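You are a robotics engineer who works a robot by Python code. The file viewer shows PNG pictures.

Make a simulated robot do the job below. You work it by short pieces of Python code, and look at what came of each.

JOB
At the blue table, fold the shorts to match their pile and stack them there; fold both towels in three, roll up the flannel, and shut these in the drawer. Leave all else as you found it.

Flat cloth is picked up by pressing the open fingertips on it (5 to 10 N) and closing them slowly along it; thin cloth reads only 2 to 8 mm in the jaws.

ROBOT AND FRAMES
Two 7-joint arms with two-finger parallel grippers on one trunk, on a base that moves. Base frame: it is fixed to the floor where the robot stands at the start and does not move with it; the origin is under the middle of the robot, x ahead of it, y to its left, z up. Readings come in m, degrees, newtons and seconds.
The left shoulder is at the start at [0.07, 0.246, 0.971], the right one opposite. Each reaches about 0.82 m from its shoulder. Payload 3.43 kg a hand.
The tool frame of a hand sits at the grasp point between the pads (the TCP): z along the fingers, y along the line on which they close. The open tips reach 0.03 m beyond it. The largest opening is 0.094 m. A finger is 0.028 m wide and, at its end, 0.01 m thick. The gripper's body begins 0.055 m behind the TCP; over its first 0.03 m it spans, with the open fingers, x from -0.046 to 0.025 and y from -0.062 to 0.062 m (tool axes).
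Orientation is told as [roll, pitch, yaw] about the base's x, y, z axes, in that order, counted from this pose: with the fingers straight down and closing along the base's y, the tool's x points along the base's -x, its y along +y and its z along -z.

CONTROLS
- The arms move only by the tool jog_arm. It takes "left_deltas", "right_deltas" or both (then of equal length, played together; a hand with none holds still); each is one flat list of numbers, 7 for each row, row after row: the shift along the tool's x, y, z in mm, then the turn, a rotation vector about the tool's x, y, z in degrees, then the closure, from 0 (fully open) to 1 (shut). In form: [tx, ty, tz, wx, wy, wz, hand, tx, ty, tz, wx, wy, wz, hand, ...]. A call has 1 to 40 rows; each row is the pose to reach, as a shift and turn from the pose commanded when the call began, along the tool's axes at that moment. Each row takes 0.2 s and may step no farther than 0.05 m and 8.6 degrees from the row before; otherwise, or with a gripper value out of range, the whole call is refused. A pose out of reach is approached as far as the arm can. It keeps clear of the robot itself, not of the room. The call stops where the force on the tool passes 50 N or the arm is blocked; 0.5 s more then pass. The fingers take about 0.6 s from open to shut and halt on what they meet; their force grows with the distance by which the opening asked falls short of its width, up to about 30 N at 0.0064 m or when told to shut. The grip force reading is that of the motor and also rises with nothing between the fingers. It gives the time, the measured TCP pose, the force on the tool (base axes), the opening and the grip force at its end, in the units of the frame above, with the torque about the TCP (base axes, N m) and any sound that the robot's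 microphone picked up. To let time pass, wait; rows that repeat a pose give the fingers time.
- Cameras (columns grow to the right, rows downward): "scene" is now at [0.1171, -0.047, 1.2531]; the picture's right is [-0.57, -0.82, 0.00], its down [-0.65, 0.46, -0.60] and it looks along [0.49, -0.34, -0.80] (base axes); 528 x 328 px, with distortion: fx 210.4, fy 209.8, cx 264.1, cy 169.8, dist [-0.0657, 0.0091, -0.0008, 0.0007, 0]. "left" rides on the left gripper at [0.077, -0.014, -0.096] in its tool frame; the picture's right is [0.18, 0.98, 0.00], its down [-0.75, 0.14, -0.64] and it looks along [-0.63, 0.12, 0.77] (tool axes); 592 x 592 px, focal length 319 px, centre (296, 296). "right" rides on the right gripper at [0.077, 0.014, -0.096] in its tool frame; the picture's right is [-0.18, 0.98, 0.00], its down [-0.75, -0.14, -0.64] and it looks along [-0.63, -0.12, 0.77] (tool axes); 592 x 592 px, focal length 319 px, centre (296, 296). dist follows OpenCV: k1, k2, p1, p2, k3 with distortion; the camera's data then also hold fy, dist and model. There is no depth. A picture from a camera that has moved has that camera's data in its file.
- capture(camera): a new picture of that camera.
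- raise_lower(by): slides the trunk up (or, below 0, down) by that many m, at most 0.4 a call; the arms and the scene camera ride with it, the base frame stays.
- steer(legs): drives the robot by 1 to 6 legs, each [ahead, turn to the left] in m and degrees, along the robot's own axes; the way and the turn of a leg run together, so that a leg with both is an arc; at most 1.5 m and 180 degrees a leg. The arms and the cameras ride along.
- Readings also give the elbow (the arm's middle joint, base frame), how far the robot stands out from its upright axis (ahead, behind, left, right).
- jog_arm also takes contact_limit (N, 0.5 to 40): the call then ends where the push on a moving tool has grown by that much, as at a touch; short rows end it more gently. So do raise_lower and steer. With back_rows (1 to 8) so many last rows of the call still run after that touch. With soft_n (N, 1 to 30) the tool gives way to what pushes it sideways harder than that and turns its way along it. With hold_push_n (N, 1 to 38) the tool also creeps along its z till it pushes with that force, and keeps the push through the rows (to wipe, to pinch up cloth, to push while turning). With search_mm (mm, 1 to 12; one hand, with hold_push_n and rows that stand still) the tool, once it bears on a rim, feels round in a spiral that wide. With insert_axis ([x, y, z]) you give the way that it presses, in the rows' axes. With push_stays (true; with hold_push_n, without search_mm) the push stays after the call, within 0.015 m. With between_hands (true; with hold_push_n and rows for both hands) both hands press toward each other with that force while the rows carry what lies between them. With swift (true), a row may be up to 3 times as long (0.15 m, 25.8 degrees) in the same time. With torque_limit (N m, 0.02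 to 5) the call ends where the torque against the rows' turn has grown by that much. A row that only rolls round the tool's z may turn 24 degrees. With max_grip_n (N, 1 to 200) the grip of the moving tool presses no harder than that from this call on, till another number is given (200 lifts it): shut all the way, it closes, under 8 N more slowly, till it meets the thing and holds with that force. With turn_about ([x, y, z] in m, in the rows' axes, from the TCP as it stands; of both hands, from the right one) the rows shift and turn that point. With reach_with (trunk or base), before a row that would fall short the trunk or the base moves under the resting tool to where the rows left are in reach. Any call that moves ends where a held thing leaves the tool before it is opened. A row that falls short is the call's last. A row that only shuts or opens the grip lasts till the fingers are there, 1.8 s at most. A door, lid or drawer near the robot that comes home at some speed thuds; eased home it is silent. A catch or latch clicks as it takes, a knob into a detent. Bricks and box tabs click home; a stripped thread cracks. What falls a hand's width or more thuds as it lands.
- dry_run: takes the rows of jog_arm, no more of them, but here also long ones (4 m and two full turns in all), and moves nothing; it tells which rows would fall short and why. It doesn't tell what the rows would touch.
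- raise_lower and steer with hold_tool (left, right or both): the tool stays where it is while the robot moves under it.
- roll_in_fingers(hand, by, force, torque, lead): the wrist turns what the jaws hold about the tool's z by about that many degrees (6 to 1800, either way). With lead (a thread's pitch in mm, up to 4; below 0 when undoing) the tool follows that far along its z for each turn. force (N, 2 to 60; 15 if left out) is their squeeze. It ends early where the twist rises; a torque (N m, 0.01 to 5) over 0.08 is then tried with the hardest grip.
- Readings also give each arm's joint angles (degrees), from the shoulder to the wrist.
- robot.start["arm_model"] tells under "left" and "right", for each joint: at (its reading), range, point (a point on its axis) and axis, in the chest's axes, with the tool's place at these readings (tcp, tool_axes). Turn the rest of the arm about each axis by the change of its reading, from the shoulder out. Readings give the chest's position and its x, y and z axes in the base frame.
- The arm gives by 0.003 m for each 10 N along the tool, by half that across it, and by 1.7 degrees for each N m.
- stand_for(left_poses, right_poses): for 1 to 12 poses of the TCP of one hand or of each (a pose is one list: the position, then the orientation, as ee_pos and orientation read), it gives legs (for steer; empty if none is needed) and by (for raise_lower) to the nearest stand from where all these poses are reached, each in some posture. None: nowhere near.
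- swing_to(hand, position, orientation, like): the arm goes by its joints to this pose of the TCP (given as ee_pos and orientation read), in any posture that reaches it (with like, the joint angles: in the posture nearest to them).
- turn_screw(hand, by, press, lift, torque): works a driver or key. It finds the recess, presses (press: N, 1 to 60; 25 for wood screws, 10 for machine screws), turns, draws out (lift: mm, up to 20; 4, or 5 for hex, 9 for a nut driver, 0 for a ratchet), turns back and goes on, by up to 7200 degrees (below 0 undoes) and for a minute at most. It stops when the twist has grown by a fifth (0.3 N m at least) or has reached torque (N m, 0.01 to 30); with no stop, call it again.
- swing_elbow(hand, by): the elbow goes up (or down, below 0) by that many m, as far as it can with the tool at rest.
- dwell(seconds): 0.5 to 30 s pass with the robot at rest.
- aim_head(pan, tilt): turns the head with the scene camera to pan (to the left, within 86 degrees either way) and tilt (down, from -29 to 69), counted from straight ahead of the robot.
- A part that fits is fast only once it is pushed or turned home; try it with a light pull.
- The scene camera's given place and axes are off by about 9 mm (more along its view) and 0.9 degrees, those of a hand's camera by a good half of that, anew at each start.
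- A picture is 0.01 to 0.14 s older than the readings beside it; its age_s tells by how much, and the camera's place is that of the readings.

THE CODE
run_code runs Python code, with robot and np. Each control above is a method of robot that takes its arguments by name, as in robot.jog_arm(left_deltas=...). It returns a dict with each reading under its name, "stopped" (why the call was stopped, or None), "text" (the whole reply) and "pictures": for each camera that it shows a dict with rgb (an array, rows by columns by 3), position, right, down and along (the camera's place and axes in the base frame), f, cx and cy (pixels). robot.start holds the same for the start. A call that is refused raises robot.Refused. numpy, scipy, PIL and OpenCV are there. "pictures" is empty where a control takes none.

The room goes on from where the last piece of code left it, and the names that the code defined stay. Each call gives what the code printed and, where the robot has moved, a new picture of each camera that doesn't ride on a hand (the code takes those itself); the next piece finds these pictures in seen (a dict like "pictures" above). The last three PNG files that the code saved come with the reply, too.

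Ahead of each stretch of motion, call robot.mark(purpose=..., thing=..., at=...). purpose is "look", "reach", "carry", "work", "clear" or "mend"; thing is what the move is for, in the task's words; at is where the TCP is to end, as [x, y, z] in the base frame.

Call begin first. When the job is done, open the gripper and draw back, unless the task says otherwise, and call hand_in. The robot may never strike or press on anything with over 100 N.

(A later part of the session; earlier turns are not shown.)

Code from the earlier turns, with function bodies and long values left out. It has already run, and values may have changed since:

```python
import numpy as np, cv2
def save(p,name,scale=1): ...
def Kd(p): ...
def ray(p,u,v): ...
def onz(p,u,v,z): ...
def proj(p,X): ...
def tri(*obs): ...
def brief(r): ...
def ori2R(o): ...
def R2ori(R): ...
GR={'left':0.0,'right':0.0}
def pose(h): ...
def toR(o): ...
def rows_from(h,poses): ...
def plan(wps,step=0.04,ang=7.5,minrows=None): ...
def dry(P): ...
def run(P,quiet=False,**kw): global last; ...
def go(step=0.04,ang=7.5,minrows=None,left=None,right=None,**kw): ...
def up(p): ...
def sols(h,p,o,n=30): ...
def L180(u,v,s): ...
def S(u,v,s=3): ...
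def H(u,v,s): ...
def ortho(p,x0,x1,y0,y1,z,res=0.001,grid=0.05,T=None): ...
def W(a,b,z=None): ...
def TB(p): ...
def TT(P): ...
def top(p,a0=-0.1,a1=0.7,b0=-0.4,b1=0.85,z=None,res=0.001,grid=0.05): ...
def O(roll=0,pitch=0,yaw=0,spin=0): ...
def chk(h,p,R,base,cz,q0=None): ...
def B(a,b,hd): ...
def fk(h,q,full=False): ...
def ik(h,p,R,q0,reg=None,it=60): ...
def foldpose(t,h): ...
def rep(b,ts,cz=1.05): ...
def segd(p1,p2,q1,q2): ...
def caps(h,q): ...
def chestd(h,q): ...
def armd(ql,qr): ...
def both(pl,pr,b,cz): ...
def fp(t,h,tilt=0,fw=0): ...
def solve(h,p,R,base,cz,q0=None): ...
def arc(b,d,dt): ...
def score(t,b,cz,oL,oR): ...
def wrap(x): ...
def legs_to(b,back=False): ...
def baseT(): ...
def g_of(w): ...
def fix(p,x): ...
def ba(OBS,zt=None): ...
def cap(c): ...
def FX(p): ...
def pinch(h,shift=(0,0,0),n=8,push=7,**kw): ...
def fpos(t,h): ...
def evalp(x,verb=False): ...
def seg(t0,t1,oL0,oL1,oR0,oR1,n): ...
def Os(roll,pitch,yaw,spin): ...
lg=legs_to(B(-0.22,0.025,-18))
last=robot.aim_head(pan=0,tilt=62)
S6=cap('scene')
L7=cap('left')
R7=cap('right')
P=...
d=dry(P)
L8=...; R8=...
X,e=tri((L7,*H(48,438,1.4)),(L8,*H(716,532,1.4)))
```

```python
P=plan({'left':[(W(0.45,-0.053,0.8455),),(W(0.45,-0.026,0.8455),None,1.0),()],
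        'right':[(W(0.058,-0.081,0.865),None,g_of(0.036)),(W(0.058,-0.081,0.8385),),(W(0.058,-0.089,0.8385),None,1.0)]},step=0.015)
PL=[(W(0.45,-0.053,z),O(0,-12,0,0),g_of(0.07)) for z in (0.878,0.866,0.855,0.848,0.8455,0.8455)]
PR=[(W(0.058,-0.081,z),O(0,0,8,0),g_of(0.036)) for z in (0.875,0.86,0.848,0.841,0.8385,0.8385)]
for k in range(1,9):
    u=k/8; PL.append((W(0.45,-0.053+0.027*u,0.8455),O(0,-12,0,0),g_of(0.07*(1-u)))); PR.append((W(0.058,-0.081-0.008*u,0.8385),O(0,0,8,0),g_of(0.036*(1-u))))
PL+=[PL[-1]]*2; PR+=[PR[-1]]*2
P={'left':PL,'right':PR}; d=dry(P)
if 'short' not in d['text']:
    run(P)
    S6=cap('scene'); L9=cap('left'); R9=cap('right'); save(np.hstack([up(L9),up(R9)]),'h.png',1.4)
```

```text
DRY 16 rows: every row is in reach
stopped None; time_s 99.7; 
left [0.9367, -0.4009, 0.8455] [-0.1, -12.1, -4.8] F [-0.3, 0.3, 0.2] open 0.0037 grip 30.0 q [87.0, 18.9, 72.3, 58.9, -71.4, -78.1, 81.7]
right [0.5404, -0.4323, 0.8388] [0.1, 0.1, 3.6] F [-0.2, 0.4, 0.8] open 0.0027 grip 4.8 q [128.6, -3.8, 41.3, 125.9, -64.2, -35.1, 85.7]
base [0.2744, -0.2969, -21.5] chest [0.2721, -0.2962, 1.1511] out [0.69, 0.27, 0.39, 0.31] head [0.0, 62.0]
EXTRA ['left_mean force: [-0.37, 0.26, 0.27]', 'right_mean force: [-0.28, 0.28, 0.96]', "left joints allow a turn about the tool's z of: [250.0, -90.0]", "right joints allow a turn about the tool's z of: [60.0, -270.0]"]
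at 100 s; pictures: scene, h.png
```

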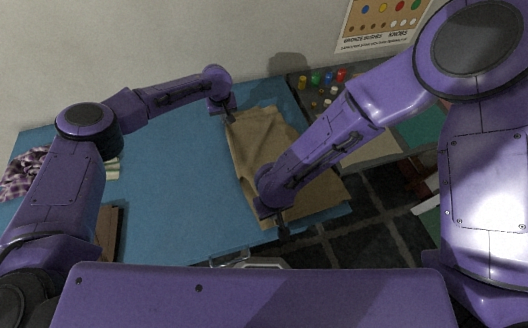

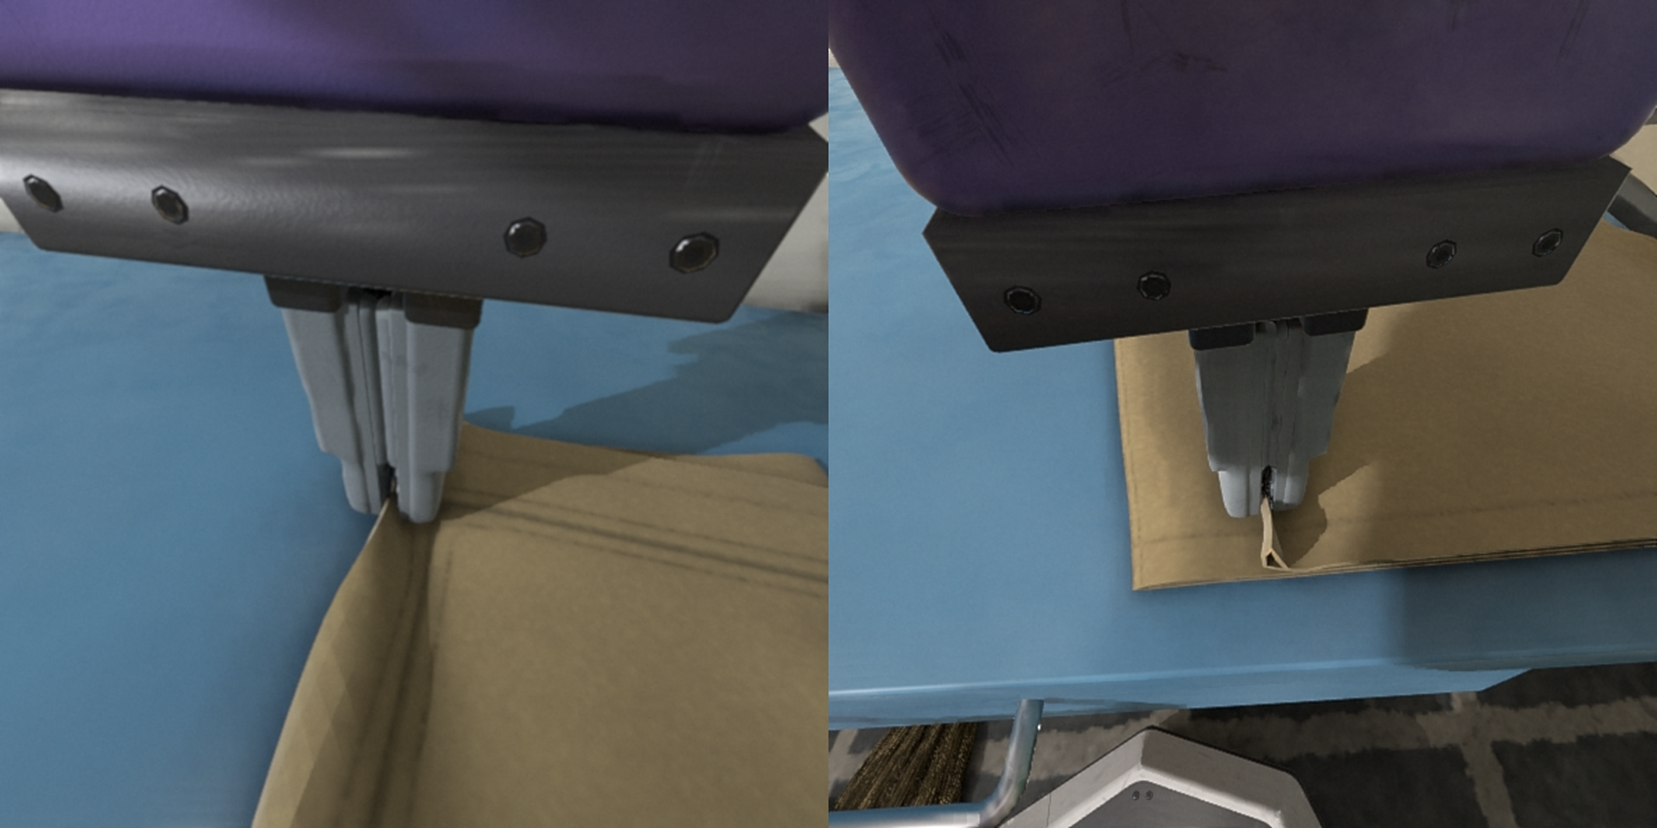

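```python
go(left=[(W(0.452,0.008,0.853),)],right=[(W(0.057,-0.047,0.841),)],step=0.007)
S6=cap('scene'); L9=cap('left'); R9=cap('right'); save(np.hstack([up(L9),up(R9)]),'h.png',1.4)
save(np.hstack([top(p,-0.02,0.56,-0.39,0.05,z=0.808,res=0.0008) for p in (S6,L9,R9)]),'t.png')
```

```text
stopped None; time_s 101.6; 
left [0.9418, -0.3669, 0.8527] [-0.1, -12.1, -4.8] F [-0.4, 0.1, -0.3] open 0.0037 grip 30.4 q [88.6, 25.6, 72.4, 65.3, -72.0, -78.5, 81.4]
right [0.5434, -0.392, 0.8402] [0.0, 0.1, 3.6] F [0.0, -0.9, 0.2] open 0.0027 grip 5.3 q [128.3, -9.2, 46.2, 122.0, -59.1, -37.4, 87.9]
base [0.2744, -0.2969, -21.4] chest [0.2722, -0.2965, 1.1487] out [0.68, 0.27, 0.42, 0.31] head [0.0, 62.0]
EXTRA ["left joints allow a turn about the tool's z of: [250.0, -90.0]", "right joints allow a turn about the tool's z of: [40.0, -280.0]"]
at 102 s; pictures: scene, h.png, t.png
```

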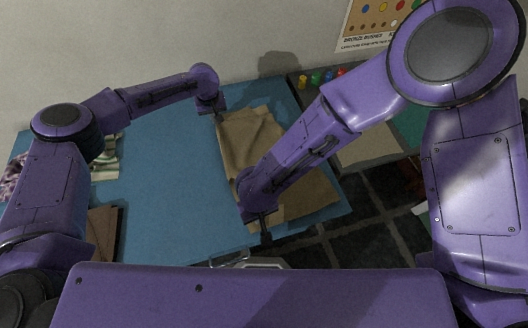

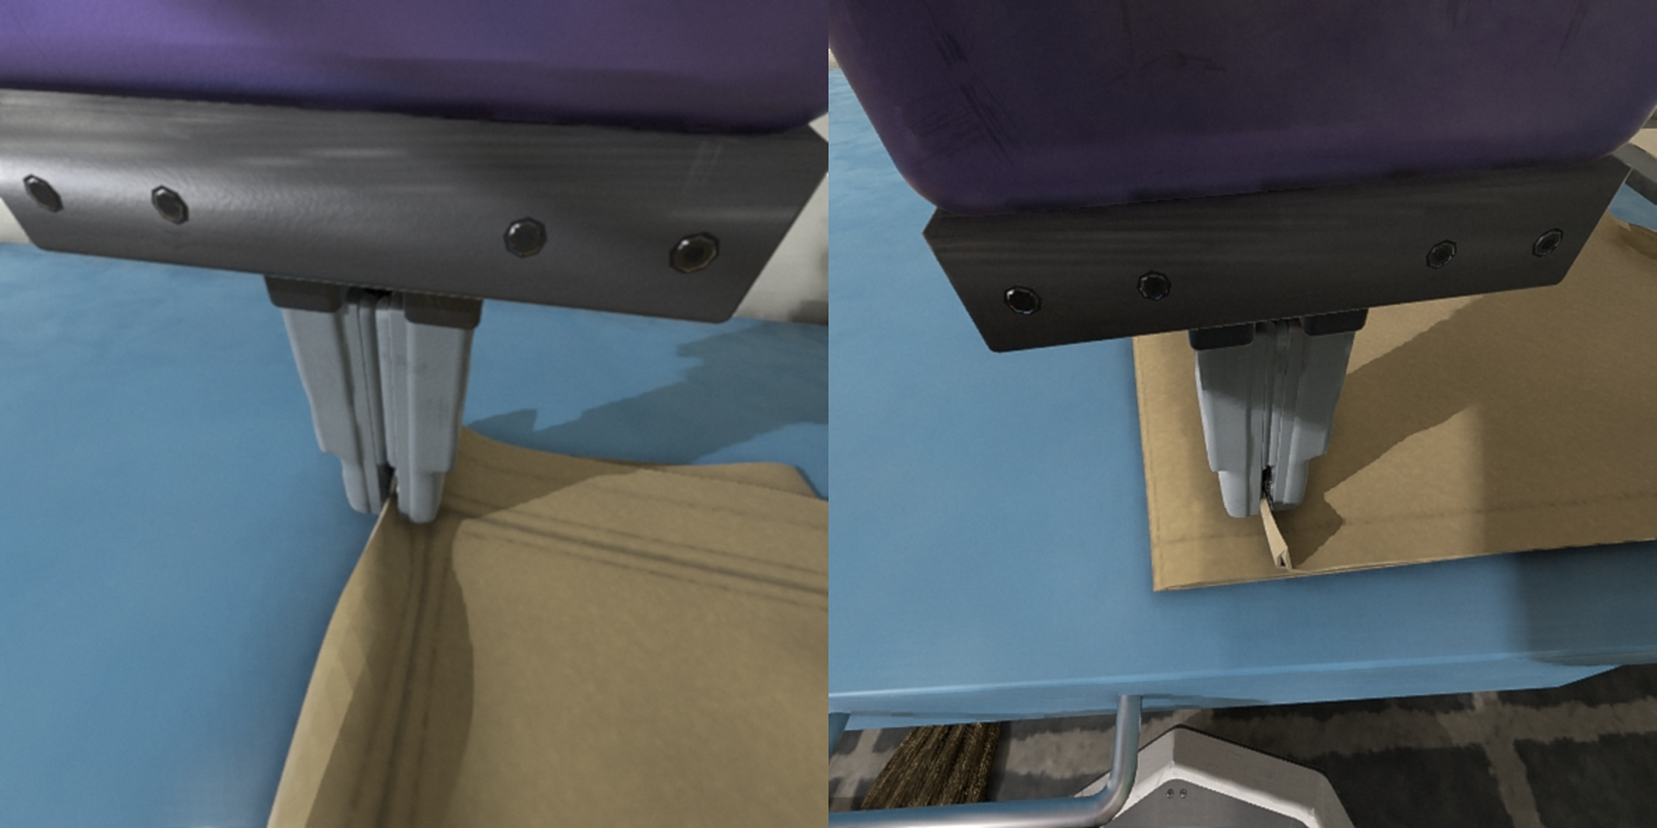

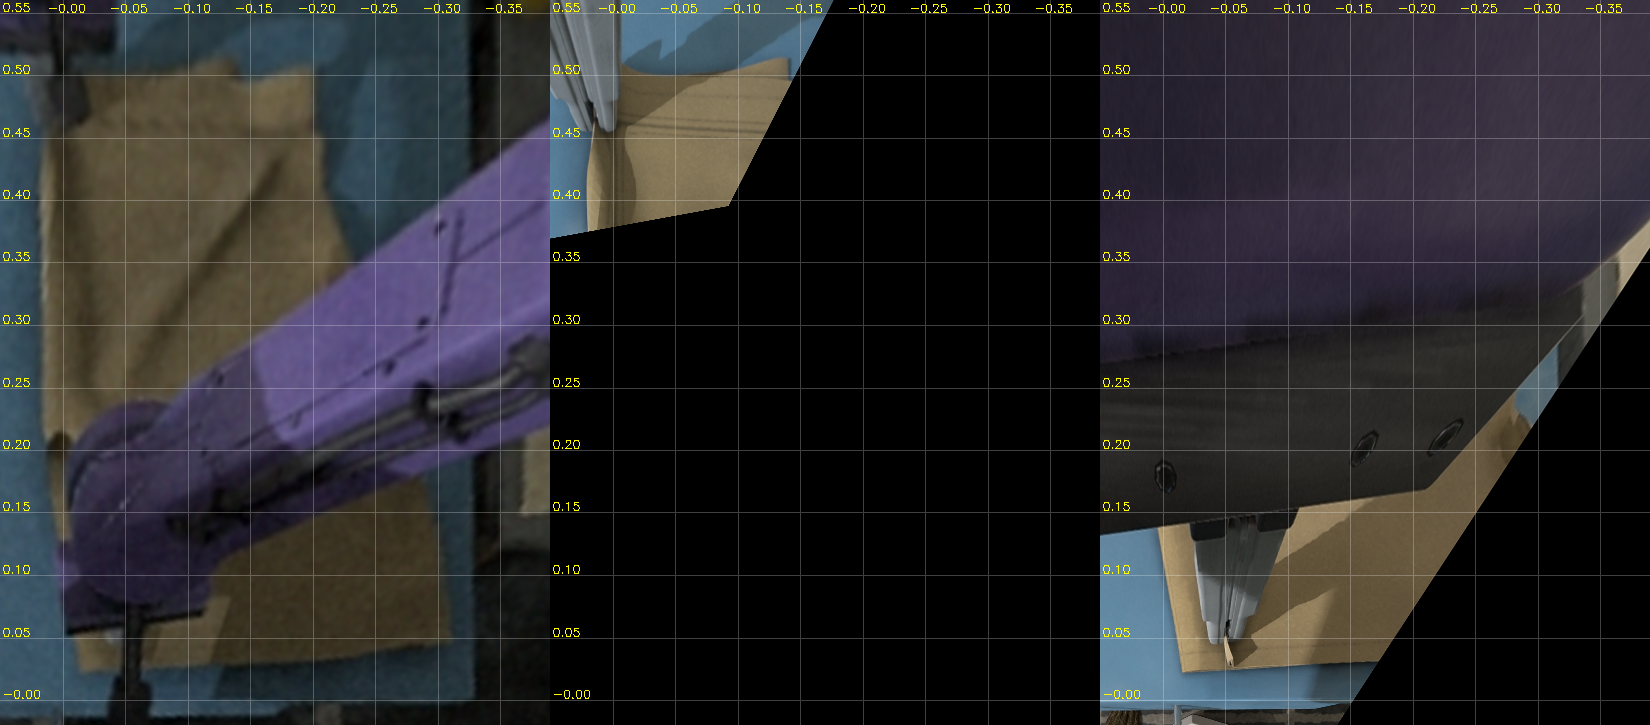

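```python
go(right=[(W(0.055,-0.02,0.843),)],step=0.007,quiet=True)
R9=cap('right')
P=plan({'left':[(W(0.452,0.02,0.853),None,g_of(0.04)),(W(0.45,0.0,0.90),),(W(0.44,-0.12,0.93),O(0,-15,0,-70),g_of(0.05))],
        'right':[(W(0.055,-0.008,0.845),None,g_of(0.03)),(W(0.06,-0.02,0.89),),(W(0.17,-0.25,0.97),O(0,0,0,0),g_of(0.06))]},minrows=[3,1,1]); d=dry(P)
if 'short' not in d['text']:
    run(P)
    S6=cap('scene'); L10=cap('left'); R10=cap('right'); save(np.hstack([up(L10),up(R10)]),'h.png',1.4)
    save(np.hstack([top(p,-0.02,0.56,-0.37,0.07,z=0.808,res=0.0008) for p in (S6,L10,R10)]),'t.png')
```

```text
DRY 15 rows: every row is in reach
stopped None; time_s 106.5; 
left [0.9197, -0.4933, 0.93] [14.1, -5.3, -74.9] F [0.0, 1.3, -0.1] open 0.0486 grip 0.1 q [90.1, 4.4, 81.5, 46.9, -70.4, -90.9, 18.5]
right [0.6398, -0.6034, 0.9696] [0.1, 0.2, -4.4] F [0.1, -0.5, -0.3] open 0.0605 grip 0.1 q [135.6, 31.3, 39.7, 112.9, -39.4, -69.4, 57.4]
base [0.2744, -0.2969, -21.4] chest [0.2723, -0.2958, 1.1504] out [0.72, 0.27, 0.31, 0.46] head [0.0, 62.0]
EXTRA ["left joints allow a turn about the tool's z of: [190.0, -160.0]", "right joints allow a turn about the tool's z of: [170.0, -280.0]"]
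at 107 s; pictures: scene, h.png, t.png
```

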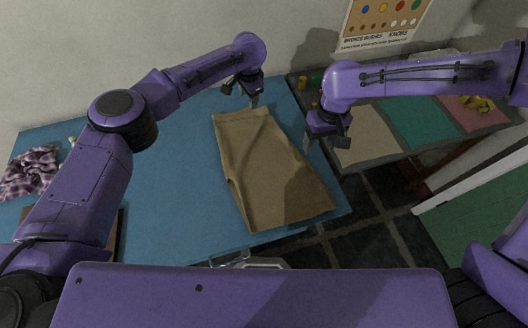

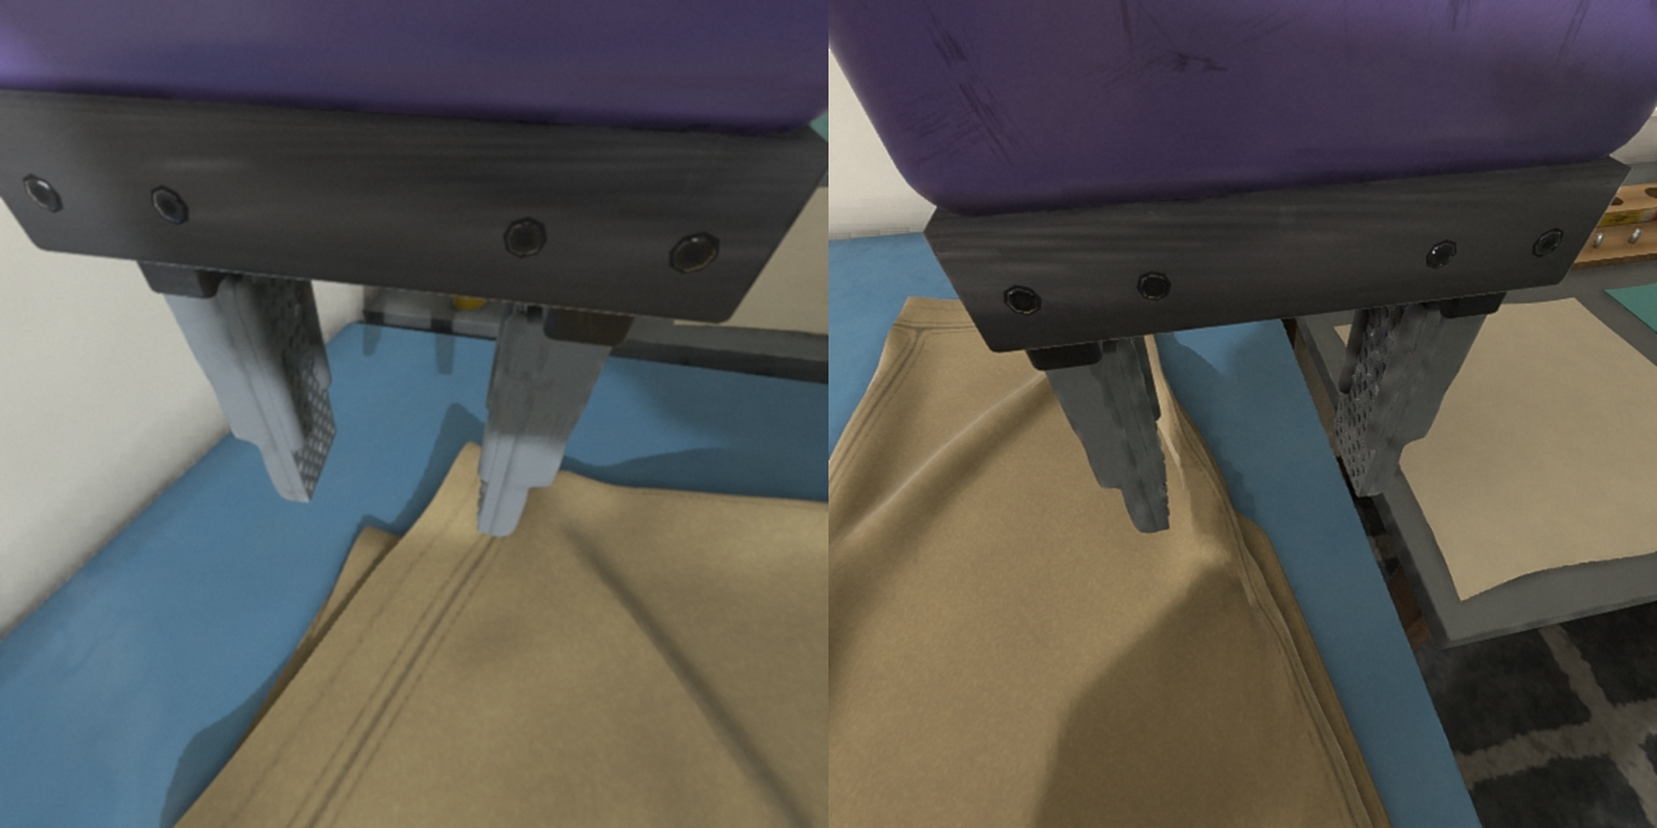

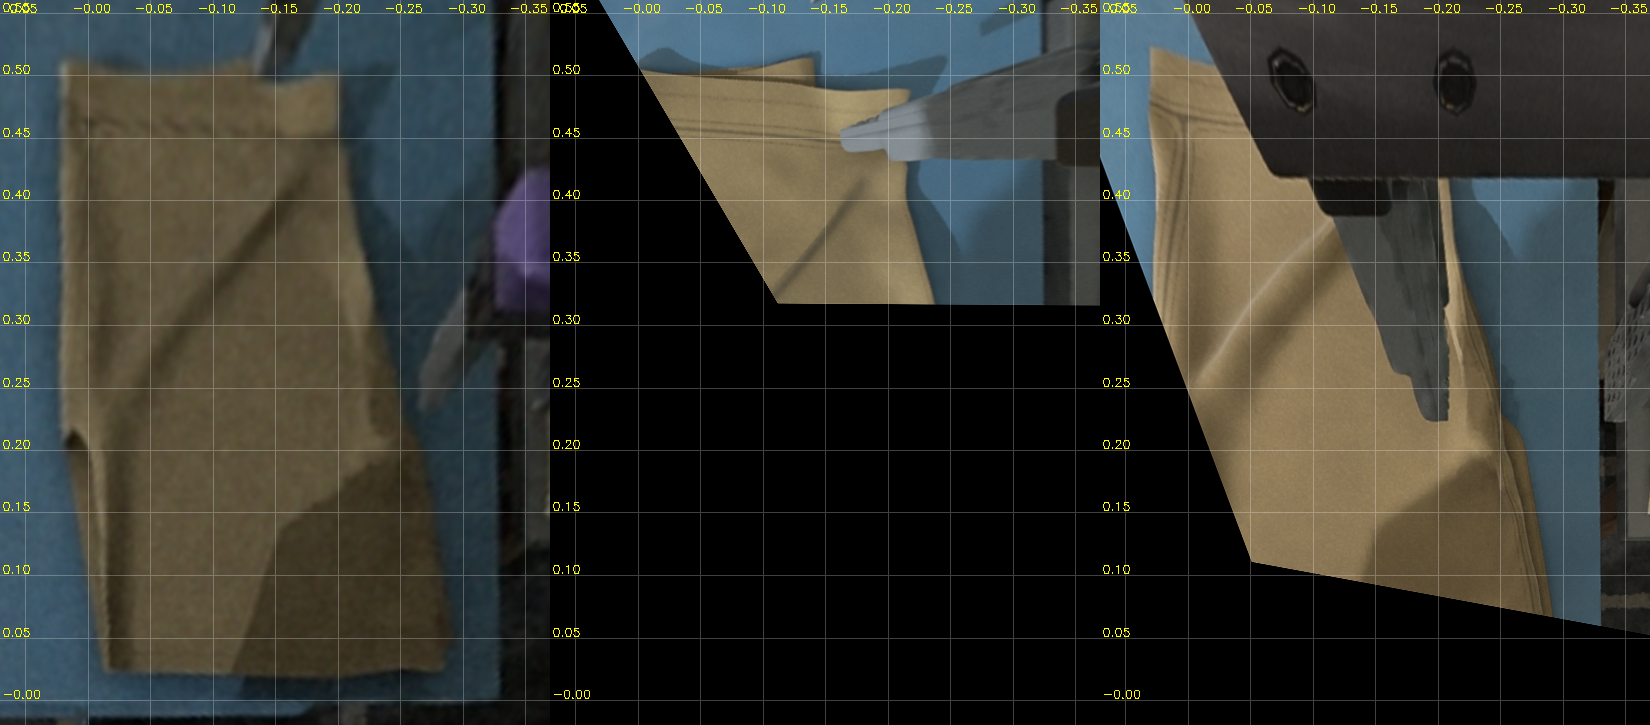

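```python
o=O(0,0,0,-90)
P=plan({'left':[(W(0.445,-0.035,0.875),o,g_of(0.05)),(W(0.445,-0.035,0.8385),),(W(0.445,0.035,0.8385),),(W(0.44,0.04,0.87),),(W(0.37,0.0,0.97),O(0,0,0,-60))]},step=[0.035,0.012,0.009,0.03,0.04]); d=dry(P)
if 'short' not in d['text']:
    r=run(P)
    S6=cap('scene'); L10=cap('left'); save(up(L10),'h.png',1.4)
    save(np.hstack([top(p,-0.02,0.56,-0.37,0.11,z=0.808,res=0.0008) for p in (S6,L10)]),'t.png')
```

```text
DRY 22 rows: every row is in reach
stopped None; time_s 111.5; 
left [0.8581, -0.3688, 0.9708] [0.6, 0.0, -64.3] F [-0.1, -0.1, 0.1] open 0.0486 grip 0.0 q [97.6, 32.3, 80.7, 81.9, -50.9, -103.7, 38.4]
right [0.6397, -0.6032, 0.9692] [0.1, 0.1, -4.4] F [0.7, -0.6, 0.4] open 0.0605 grip 0.1 q [135.5, 31.1, 39.7, 112.9, -39.5, -69.2, 57.5]
base [0.2744, -0.2969, -21.4] chest [0.272, -0.2966, 1.1513] out [0.62, 0.27, 0.45, 0.46] head [0.0, 62.0]
EXTRA ["left joints allow a turn about the tool's z of: [240.0, -190.0]"]
at 111 s; pictures: scene, h.png, t.png
```

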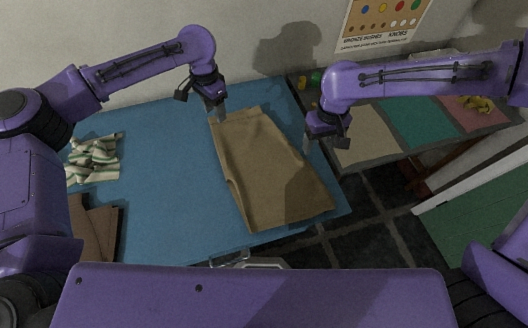

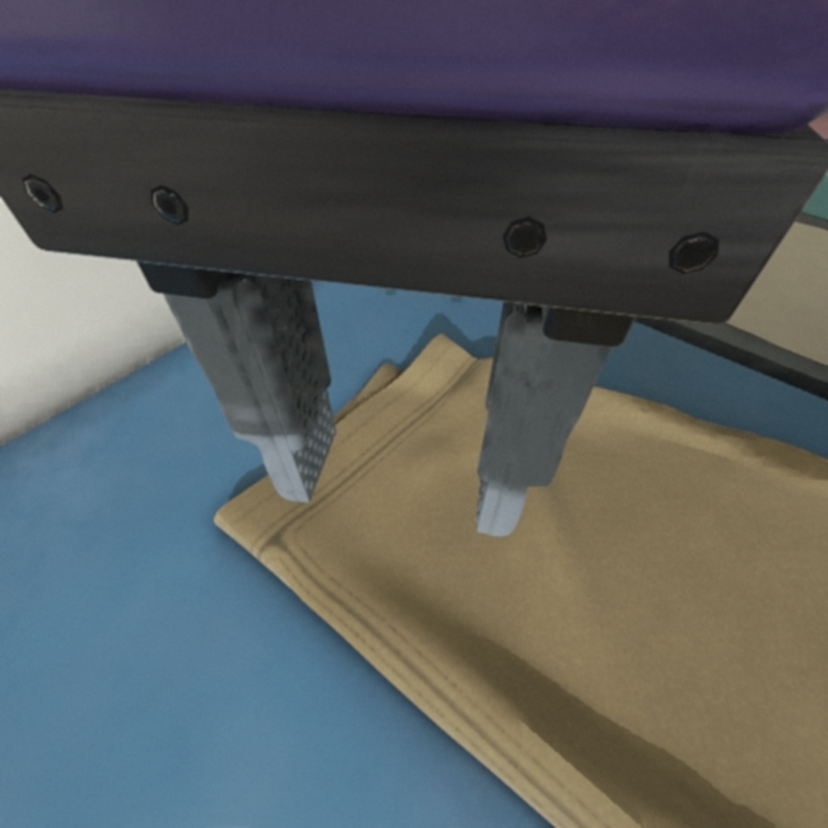

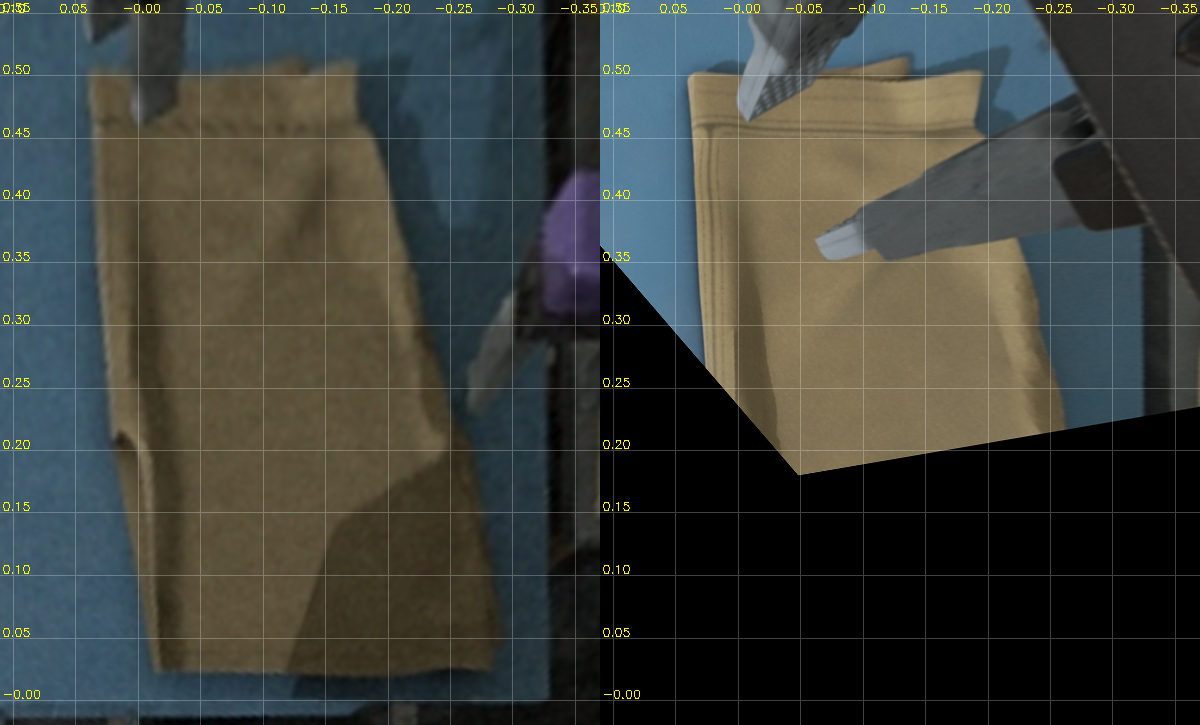

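```python
def score2(pl,pr,b,cz,verb=False):
    ql,el=solve('left',*pl,B(*b),cz,np.array([95,30,80,80,-50,-100,0.])); qr,er=solve('right',*pr,B(*b),cz,np.array([105,0,-55,60,80,-80,-70.]))
    s=min(min(chestd('left',ql),chestd('right',qr)),armd(ql,qr)+0.02)-5*(el+er)-0.002*max(0,25-min(ql[3],qr[3]))-0.002*max(0,-14-min(ql[1],qr[1]))
    if verb: print(np.round(b,2),round(s,3),round(el,3),round(er,3),ql.round(0),qr.round(0))
    return s
def lay(a,z,pitch,roll=22): return (W(a,0.605,z),O(roll,-pitch,0,-90)),(W(a,0.417,z),O(roll,-pitch,0,90))
LAY=[(0.31,1.115,0),(0.25,1.07,0),(0.19,1.035,0),(0.13,0.97,12),(0.08,0.91,28),(0.03,0.865,45)]
for cz in (1.15,1.22):
  for hd in (25,35,45,55,65):
    print(cz,hd,[round(score2(*lay(*l),(-0.17,0.04,hd),cz),3) for l in LAY])
for hd in (-17,0):
  print(score2((W(0.233,-0.035,0.84),O(12,0,0,-90)),(W(0.233,-0.222,0.84),O(12,0,0,90)),(-0.218,0.026,hd),1.15,True))
```

```text
1.15 25 [np.float64(0.062), np.float64(0.062), np.float64(0.059), np.float64(0.061), np.float64(0.048), np.float64(-0.266)]
1.15 35 [np.float64(-0.002), np.float64(0.057), np.float64(0.056), np.float64(0.054), np.float64(0.062), np.float64(-0.069)]
1.15 45 [np.float64(-0.169), np.float64(0.06), np.float64(0.059), np.float64(0.047), np.float64(0.062), np.float64(0.036)]
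1.15 55 [np.float64(-0.485), np.float64(-0.103), np.float64(0.055), np.float64(0.042), np.float64(0.05), np.float64(0.061)]
1.15 65 [np.float64(-0.517), np.float64(-0.283), np.float64(-0.047), np.float64(0.031), np.float64(0.04), np.float64(0.061)]
1.22 25 [np.float64(0.061), np.float64(0.062), np.float64(0.062), np.float64(0.061), np.float64(0.043), np.float64(-0.243)]
1.22 35 [np.float64(0.061), np.float64(0.061), np.float64(0.059), np.float64(0.062), np.float64(0.062), np.float64(-0.088)]
1.22 45 [np.float64(-0.147), np.float64(0.059), np.float64(0.057), np.float64(0.069), np.float64(0.061), np.float64(0.041)]
1.22 55 [np.float64(-0.479), np.float64(-0.073), np.float64(0.055), np.float64(0.073), np.float64(0.062), np.float64(0.062)]
1.22 65 [np.float64(-0.484), np.float64(-0.26), np.float64(-0.037), np.float64(0.042), np.float64(0.061), np.float64(0.062)]
[ -0.22   0.03 -17.  ] 0.071 0.0 0.0 [ 93.  21.  67.  97. -61. -96.  30.] [ 127.  -20.   -0.   93.   52.  -46. -112.]
0.07069324883561547
[-0.22  0.03  0.  ] 0.071 0.0 0.0 [ 89.  -3.  70.  76. -58. -99.  19.] [ 128.  -20.  -19.  111.   81.  -49. -135.]
0.07101580010012358
at 111 s; pictures: none, as the robot has not moved
```

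```python
def pinch2(shifts,n=8,push=8,pre=4,**kw):
    P={}
    for h,sh in shifts.items():
        p,R=pose(h); g0=GR[h]; sh=np.array(sh,float)
        P[h]=[(p,R,g0)]*pre+[(p+sh*k/n,R,g0+(1-g0)*k/n) for k in range(1,n+1)]+[(p+sh,R,1.0)]*2
    return run(P,hold_push_n=push,**kw)
oL=O(14,0,0,-90); oR=O(14,0,0,90)
P=plan({'left':[(W(0.233,-0.03,0.88),oL,g_of(0.062)),(W(0.233,-0.03,0.841),)],'right':[(W(0.233,-0.224,0.88),oR,g_of(0.062)),(W(0.233,-0.224,0.841),)]},step=[0.04,0.01]); d=dry(P)
if 'short' not in d['text']:
    robot.mark(purpose='reach',thing='shorts',at=list(map(float,W(0.233,-0.03,0.84))))
    run(P)
    L10=cap('left'); R10=cap('right'); save(np.hstack([up(L10),up(R10)]),'h.png',1.4)
```

```text
DRY 17 rows: every row is in reach
stopped None; time_s 115.3; 
left [0.7198, -0.3878, 0.8417] [-0.3, 13.9, -94.7] F [-0.4, -0.5, -1.0] open 0.0605 grip 0.2 q [87.2, 22.7, 73.2, 95.5, -61.3, -104.4, 33.3]
right [0.7058, -0.5815, 0.8416] [-0.2, -14.0, 85.7] F [0.6, -1.3, 0.3] open 0.0605 grip 0.1 q [97.0, 33.7, 60.7, 92.1, -53.7, -65.8, -39.9]
base [0.2744, -0.2969, -21.4] chest [0.2724, -0.2965, 1.1514] out [0.58, 0.27, 0.4, 0.46] head [0.0, 62.0]
EXTRA ["left joints allow a turn about the tool's z of: [230.0, -180.0]", "right joints allow a turn about the tool's z of: [280.0, -140.0]"]
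at 115 s; pictures: scene, h.png
```

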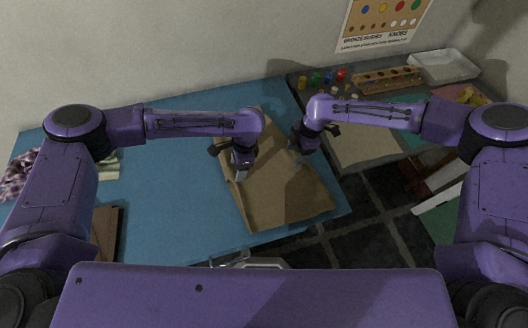

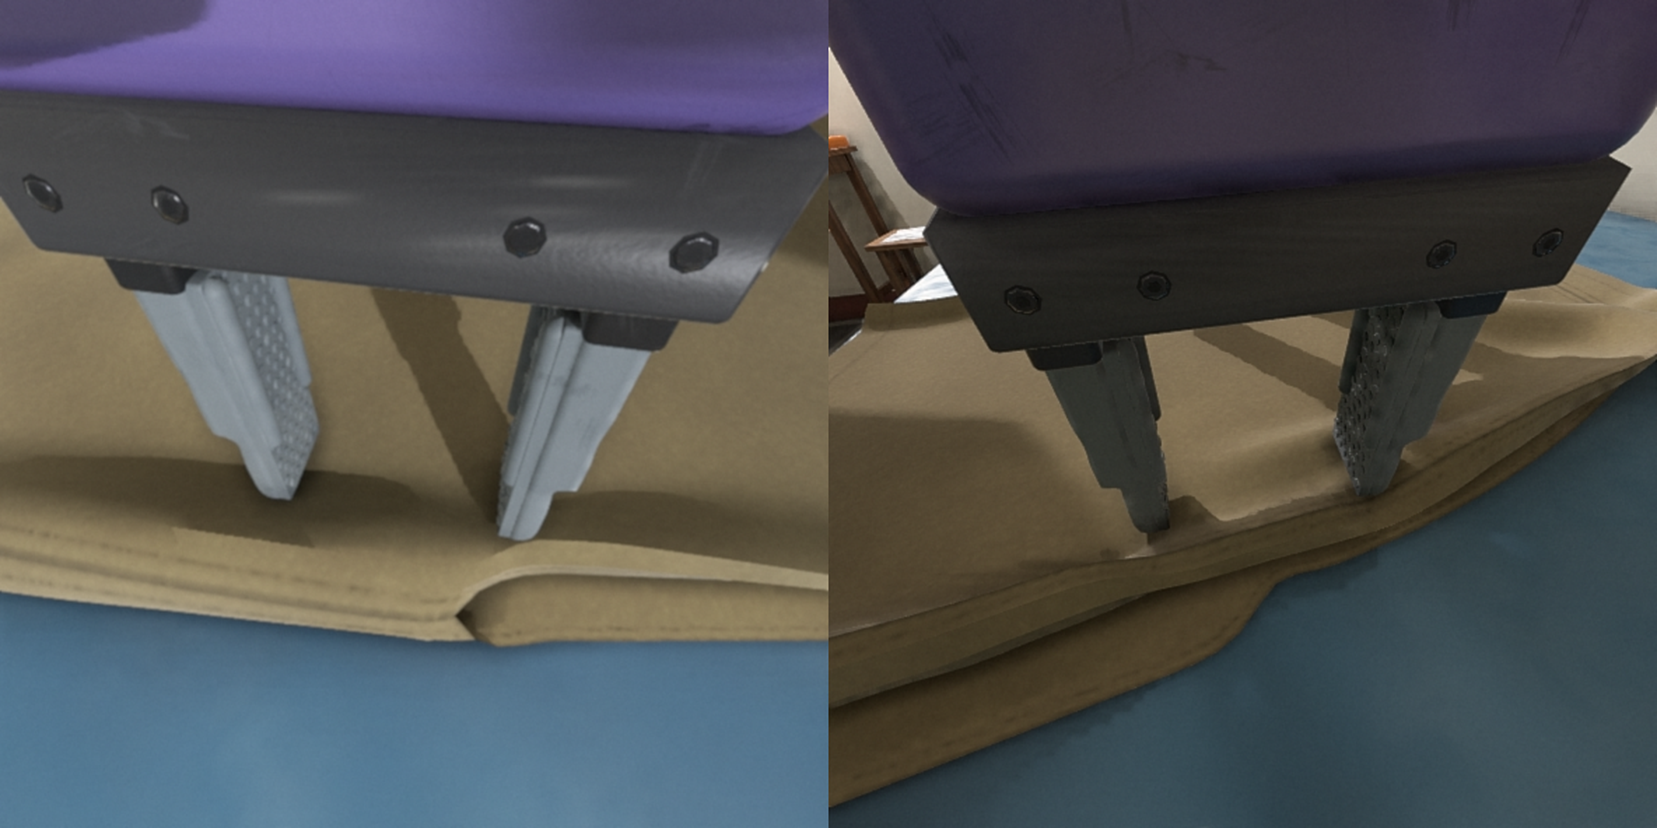

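```python
r=pinch2({'left':(0,0,0),'right':(0,0,0)})
print(TB(last['left_ee_pos']),TB(last['right_ee_pos']))
La=cap('left'); Ra=cap('right')
robot.mark(purpose='carry',thing='shorts',at=list(map(float,W(0.03,0.61,0.865))))
go(left=[(W(0.233,-0.03,0.90),)],right=[(W(0.233,-0.224,0.90),)],step=0.015)
L10=cap('left'); R10=cap('right'); save(np.vstack([np.hstack([up(La),up(Ra)])[200:],np.hstack([up(L10),up(R10)])[200:]]),'h.png',1.4)
```

```text
stopped None; time_s 119.8; 
left [0.7184, -0.3861, 0.8372] [-0.3, 13.9, -94.7] F [-1.5, 0.0, 8.3] open 0.0105 grip 28.7 q [87.2, 22.6, 72.2, 95.3, -61.7, -103.1, 32.6]
right [0.7051, -0.5787, 0.8369] [-0.3, -14.0, 85.9] F [0.4, -0.9, 7.8] open 0.0099 grip 25.4 q [96.5, 32.9, 60.2, 91.5, -53.8, -64.9, -40.4]
base [0.2744, -0.2969, -21.4] chest [0.2703, -0.2958, 1.1515] out [0.58, 0.27, 0.4, 0.46] head [0.0, 62.0]
EXTRA ['left_mean force: [-0.13, -1.24, 7.18]', 'right_mean force: [0.63, -1.08, 6.64]', "left joints allow a turn about the tool's z of: [230.0, -180.0]", "right joints allow a turn about the tool's z of: [280.0, -140.0]"]
[ 0.2313 -0.0284  0.8372] [ 0.2328 -0.2215  0.8369]
stopped None; time_s 121.4; 
left [0.7216, -0.3879, 0.896] [-0.5, 14.1, -94.8] F [-0.1, -0.9, -1.9] open 0.0099 grip 27.7 q [94.5, 23.7, 73.8, 98.1, -52.5, -108.5, 34.9]
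right [0.7063, -0.5816, 0.8963] [0.0, -14.2, 85.8] F [0.3, -0.2, -0.7] open 0.0099 grip 24.6 q [104.1, 35.1, 60.8, 94.9, -47.1, -71.0, -38.2]
base [0.2744, -0.2969, -21.4] chest [0.2725, -0.2965, 1.1513] out [0.58, 0.27, 0.4, 0.47] head [0.0, 62.0]
EXTRA ["left joints allow a turn about the tool's z of: [240.0, -180.0]", "right joints allow a turn about the tool's z of: [280.0, -150.0]"]
at 122 s; pictures: scene, h.png
```

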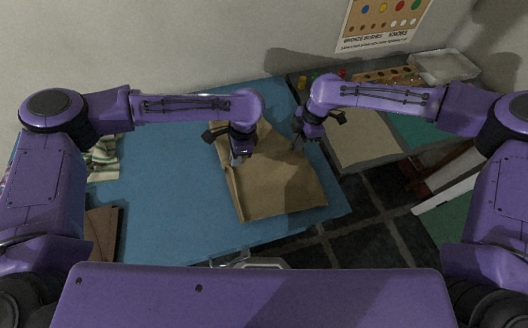

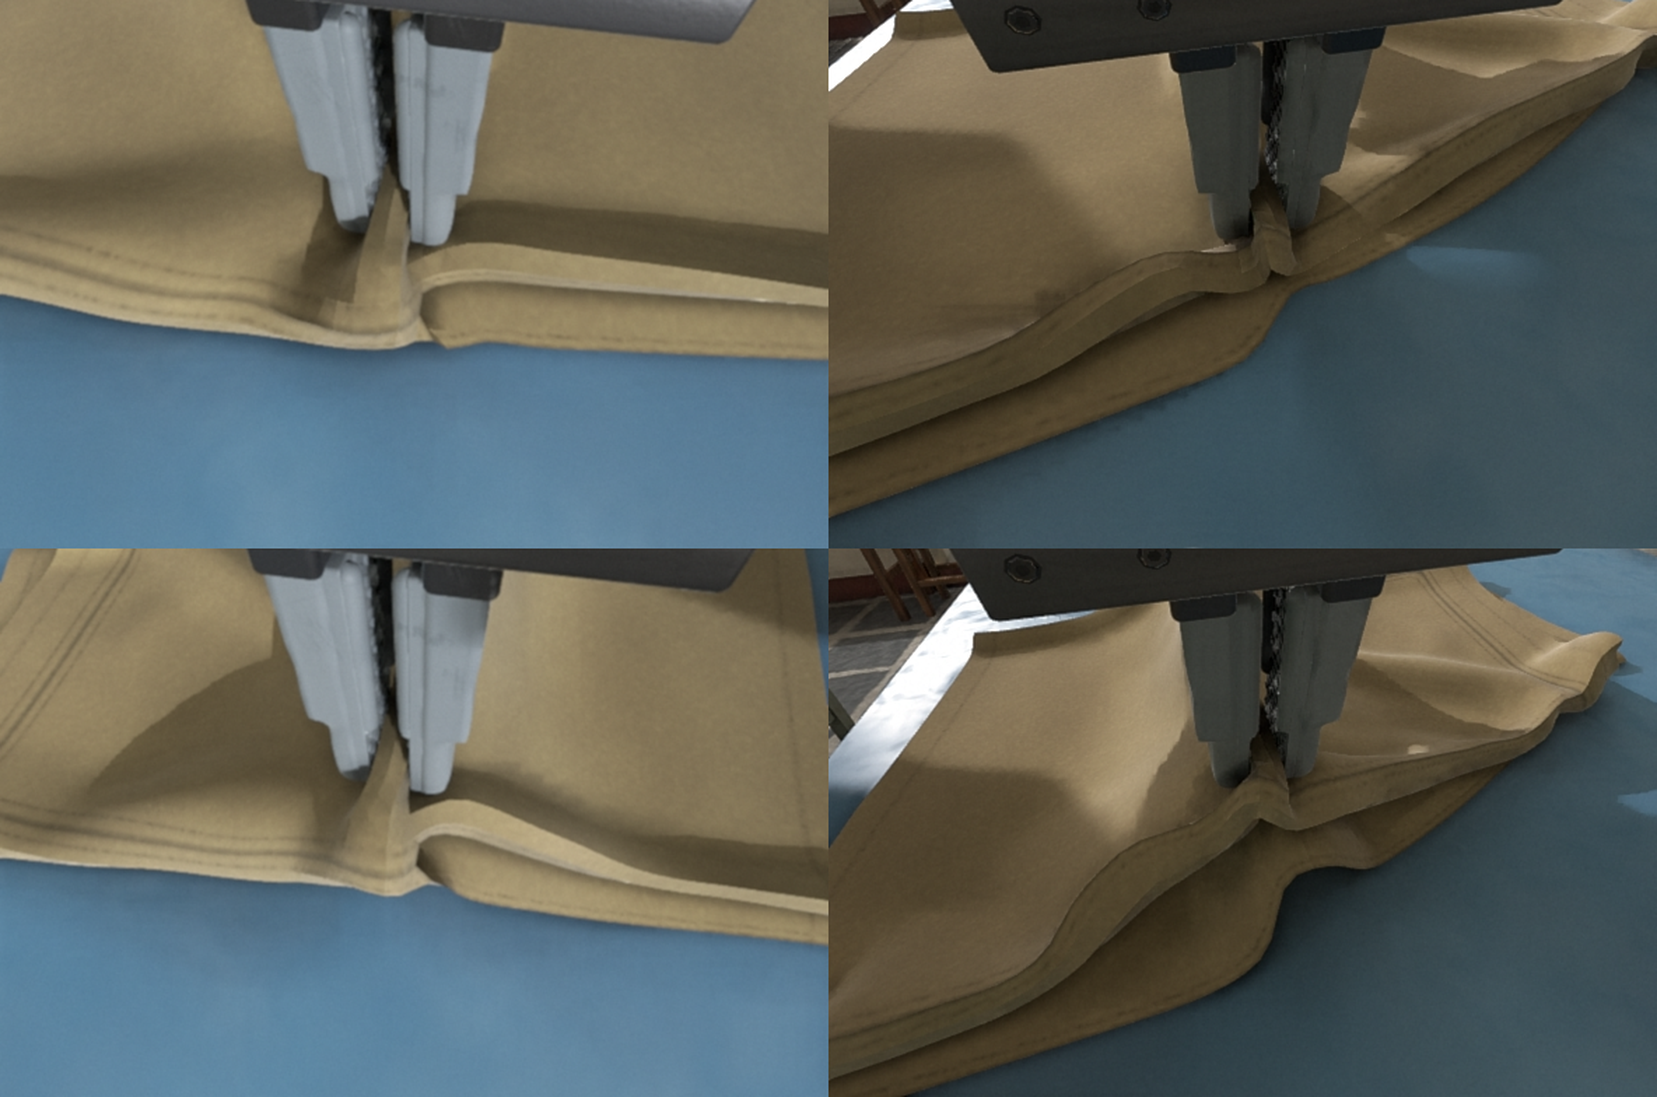

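```python
go(left=[(W(0.233,-0.03,0.99),)],right=[(W(0.233,-0.224,0.99),)],step=0.02)
S6=cap('scene'); L10=cap('left'); R10=cap('right'); save(np.hstack([up(L10),up(R10)]),'h.png',1.4); save(S6['rgb'][80:260,180:380],'s.png',5)
```

```text
stopped None; time_s 123.1; 
left [0.7198, -0.3867, 0.9902] [-0.5, 14.0, -94.8] F [-0.2, -1.0, -2.2] open 0.0095 grip 26.8 q [106.8, 24.7, 75.5, 100.0, -37.2, -115.9, 37.4]
right [0.7046, -0.5814, 0.9902] [0.0, -14.2, 85.8] F [0.2, -0.2, -1.2] open 0.0099 grip 24.9 q [114.1, 36.9, 63.7, 96.7, -36.3, -81.9, -33.9]
base [0.2744, -0.2969, -21.4] chest [0.2725, -0.2965, 1.1509] out [0.58, 0.27, 0.41, 0.48] head [0.0, 62.0]
EXTRA ["left joints allow a turn about the tool's z of: [240.0, -190.0]", "right joints allow a turn about the tool's z of: [270.0, -190.0]"]
at 124 s; pictures: scene, h.png, s.png
```

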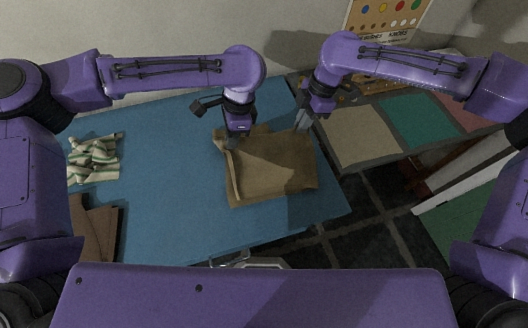

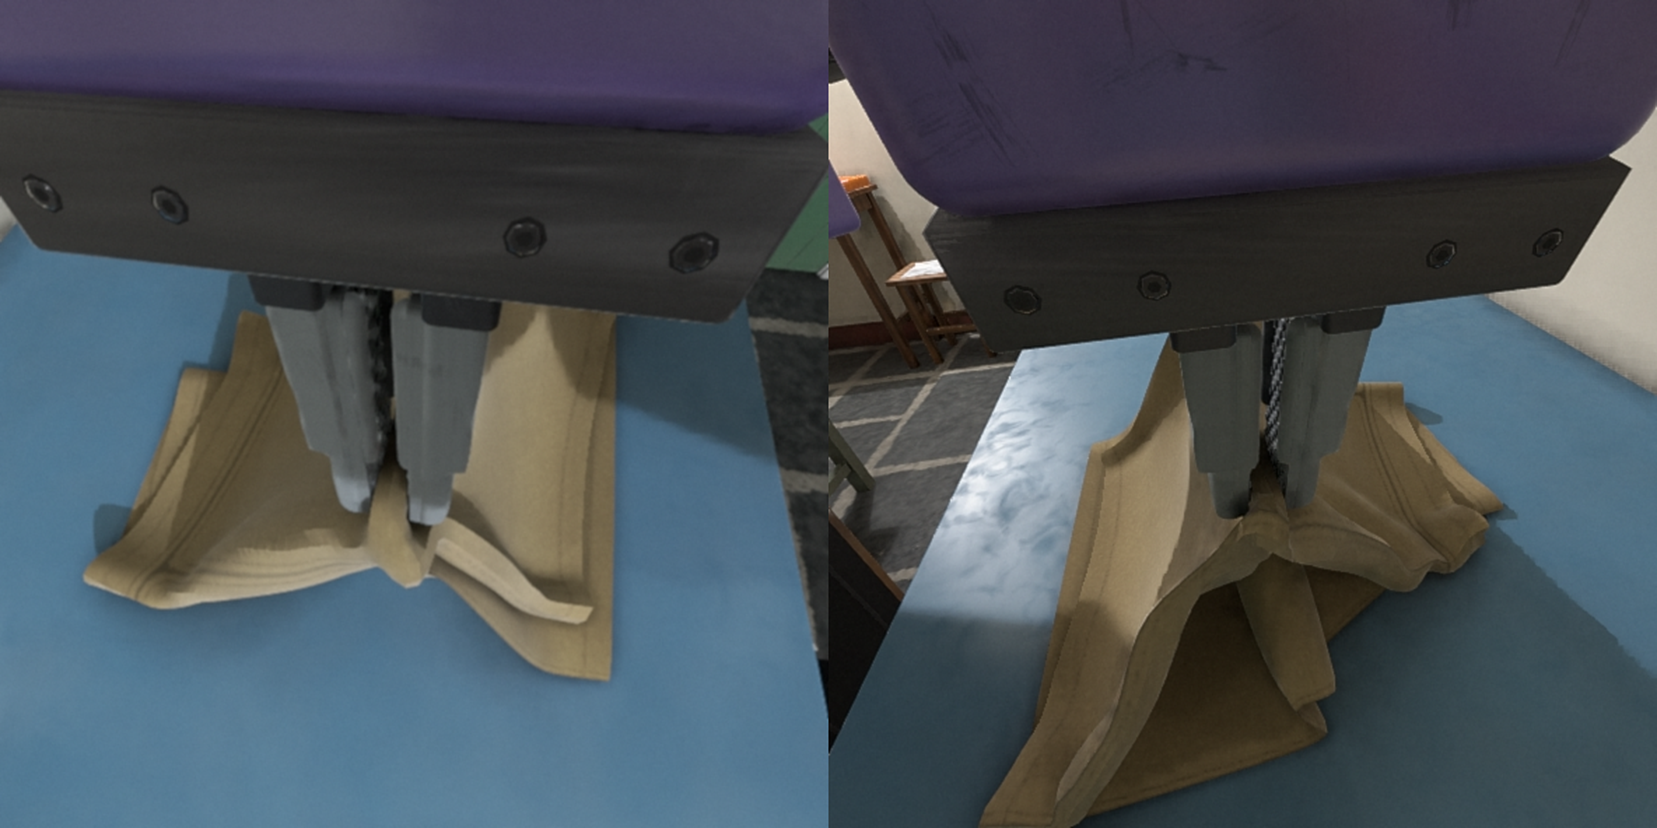

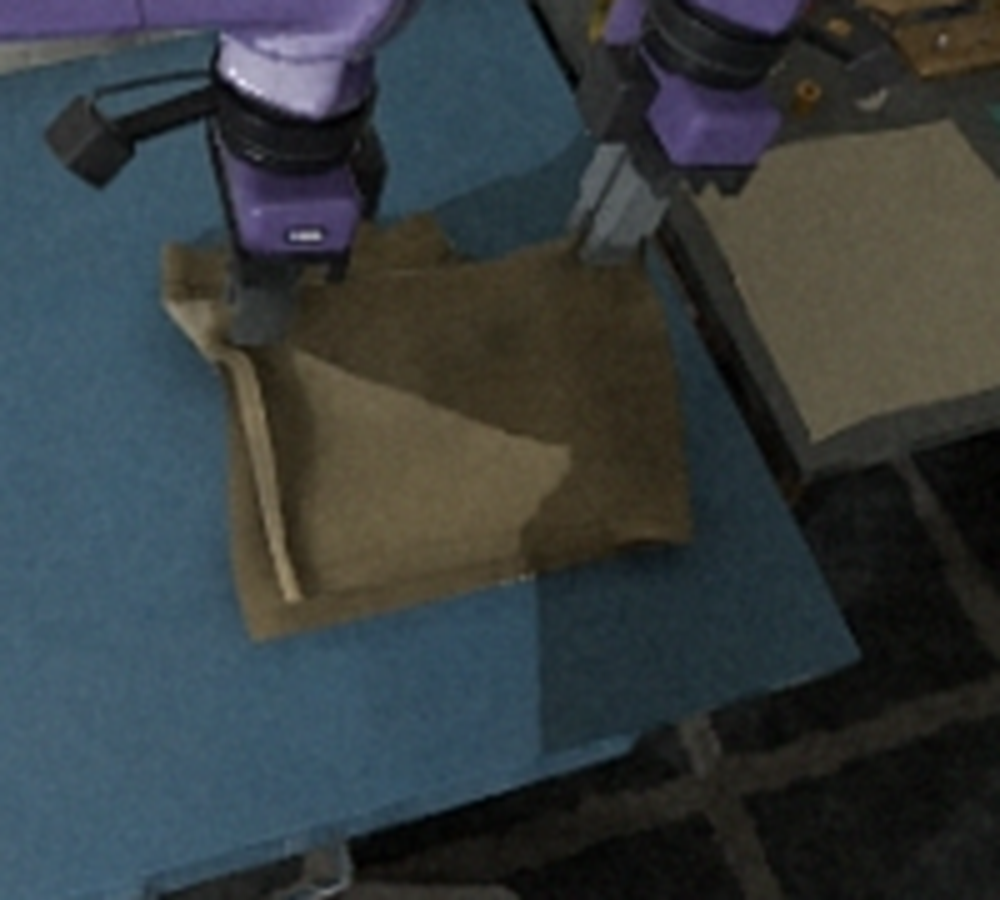

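```python
robot.mark(purpose='mend',thing='shorts',at=list(map(float,W(0.19,-0.03,0.845))))
go(left=[(W(0.225,-0.03,0.92),),(W(0.20,-0.03,0.848),)],right=[(W(0.225,-0.224,0.92),),(W(0.20,-0.224,0.848),)],step=0.015)
S6=cap('scene'); L10=cap('left'); R10=cap('right'); save(np.hstack([up(L10),up(R10)]),'h.png',1.4); save(top(S6,-0.08,0.56,-0.37,0.11,z=0.808,res=0.0008),'s.png')
```

```text
stopped None; time_s 126.2; 
left [0.6864, -0.386, 0.849] [-0.4, 14.0, -94.7] F [-0.3, -1.1, 3.5] open 0.0095 grip 26.4 q [90.1, 22.2, 71.0, 101.5, -59.7, -103.0, 38.3]
right [0.6721, -0.5784, 0.8484] [-0.1, -14.2, 85.8] F [0.6, 0.3, 1.0] open 0.0099 grip 25.0 q [100.4, 38.3, 58.1, 101.1, -56.2, -63.9, -36.8]
base [0.2744, -0.2969, -21.4] chest [0.2716, -0.2963, 1.1511] out [0.55, 0.27, 0.4, 0.48] head [0.0, 62.0]
EXTRA ["left joints allow a turn about the tool's z of: [240.0, -180.0]", "right joints allow a turn about the tool's z of: [290.0, -140.0]"]
at 127 s; pictures: scene, h.png, s.png
```

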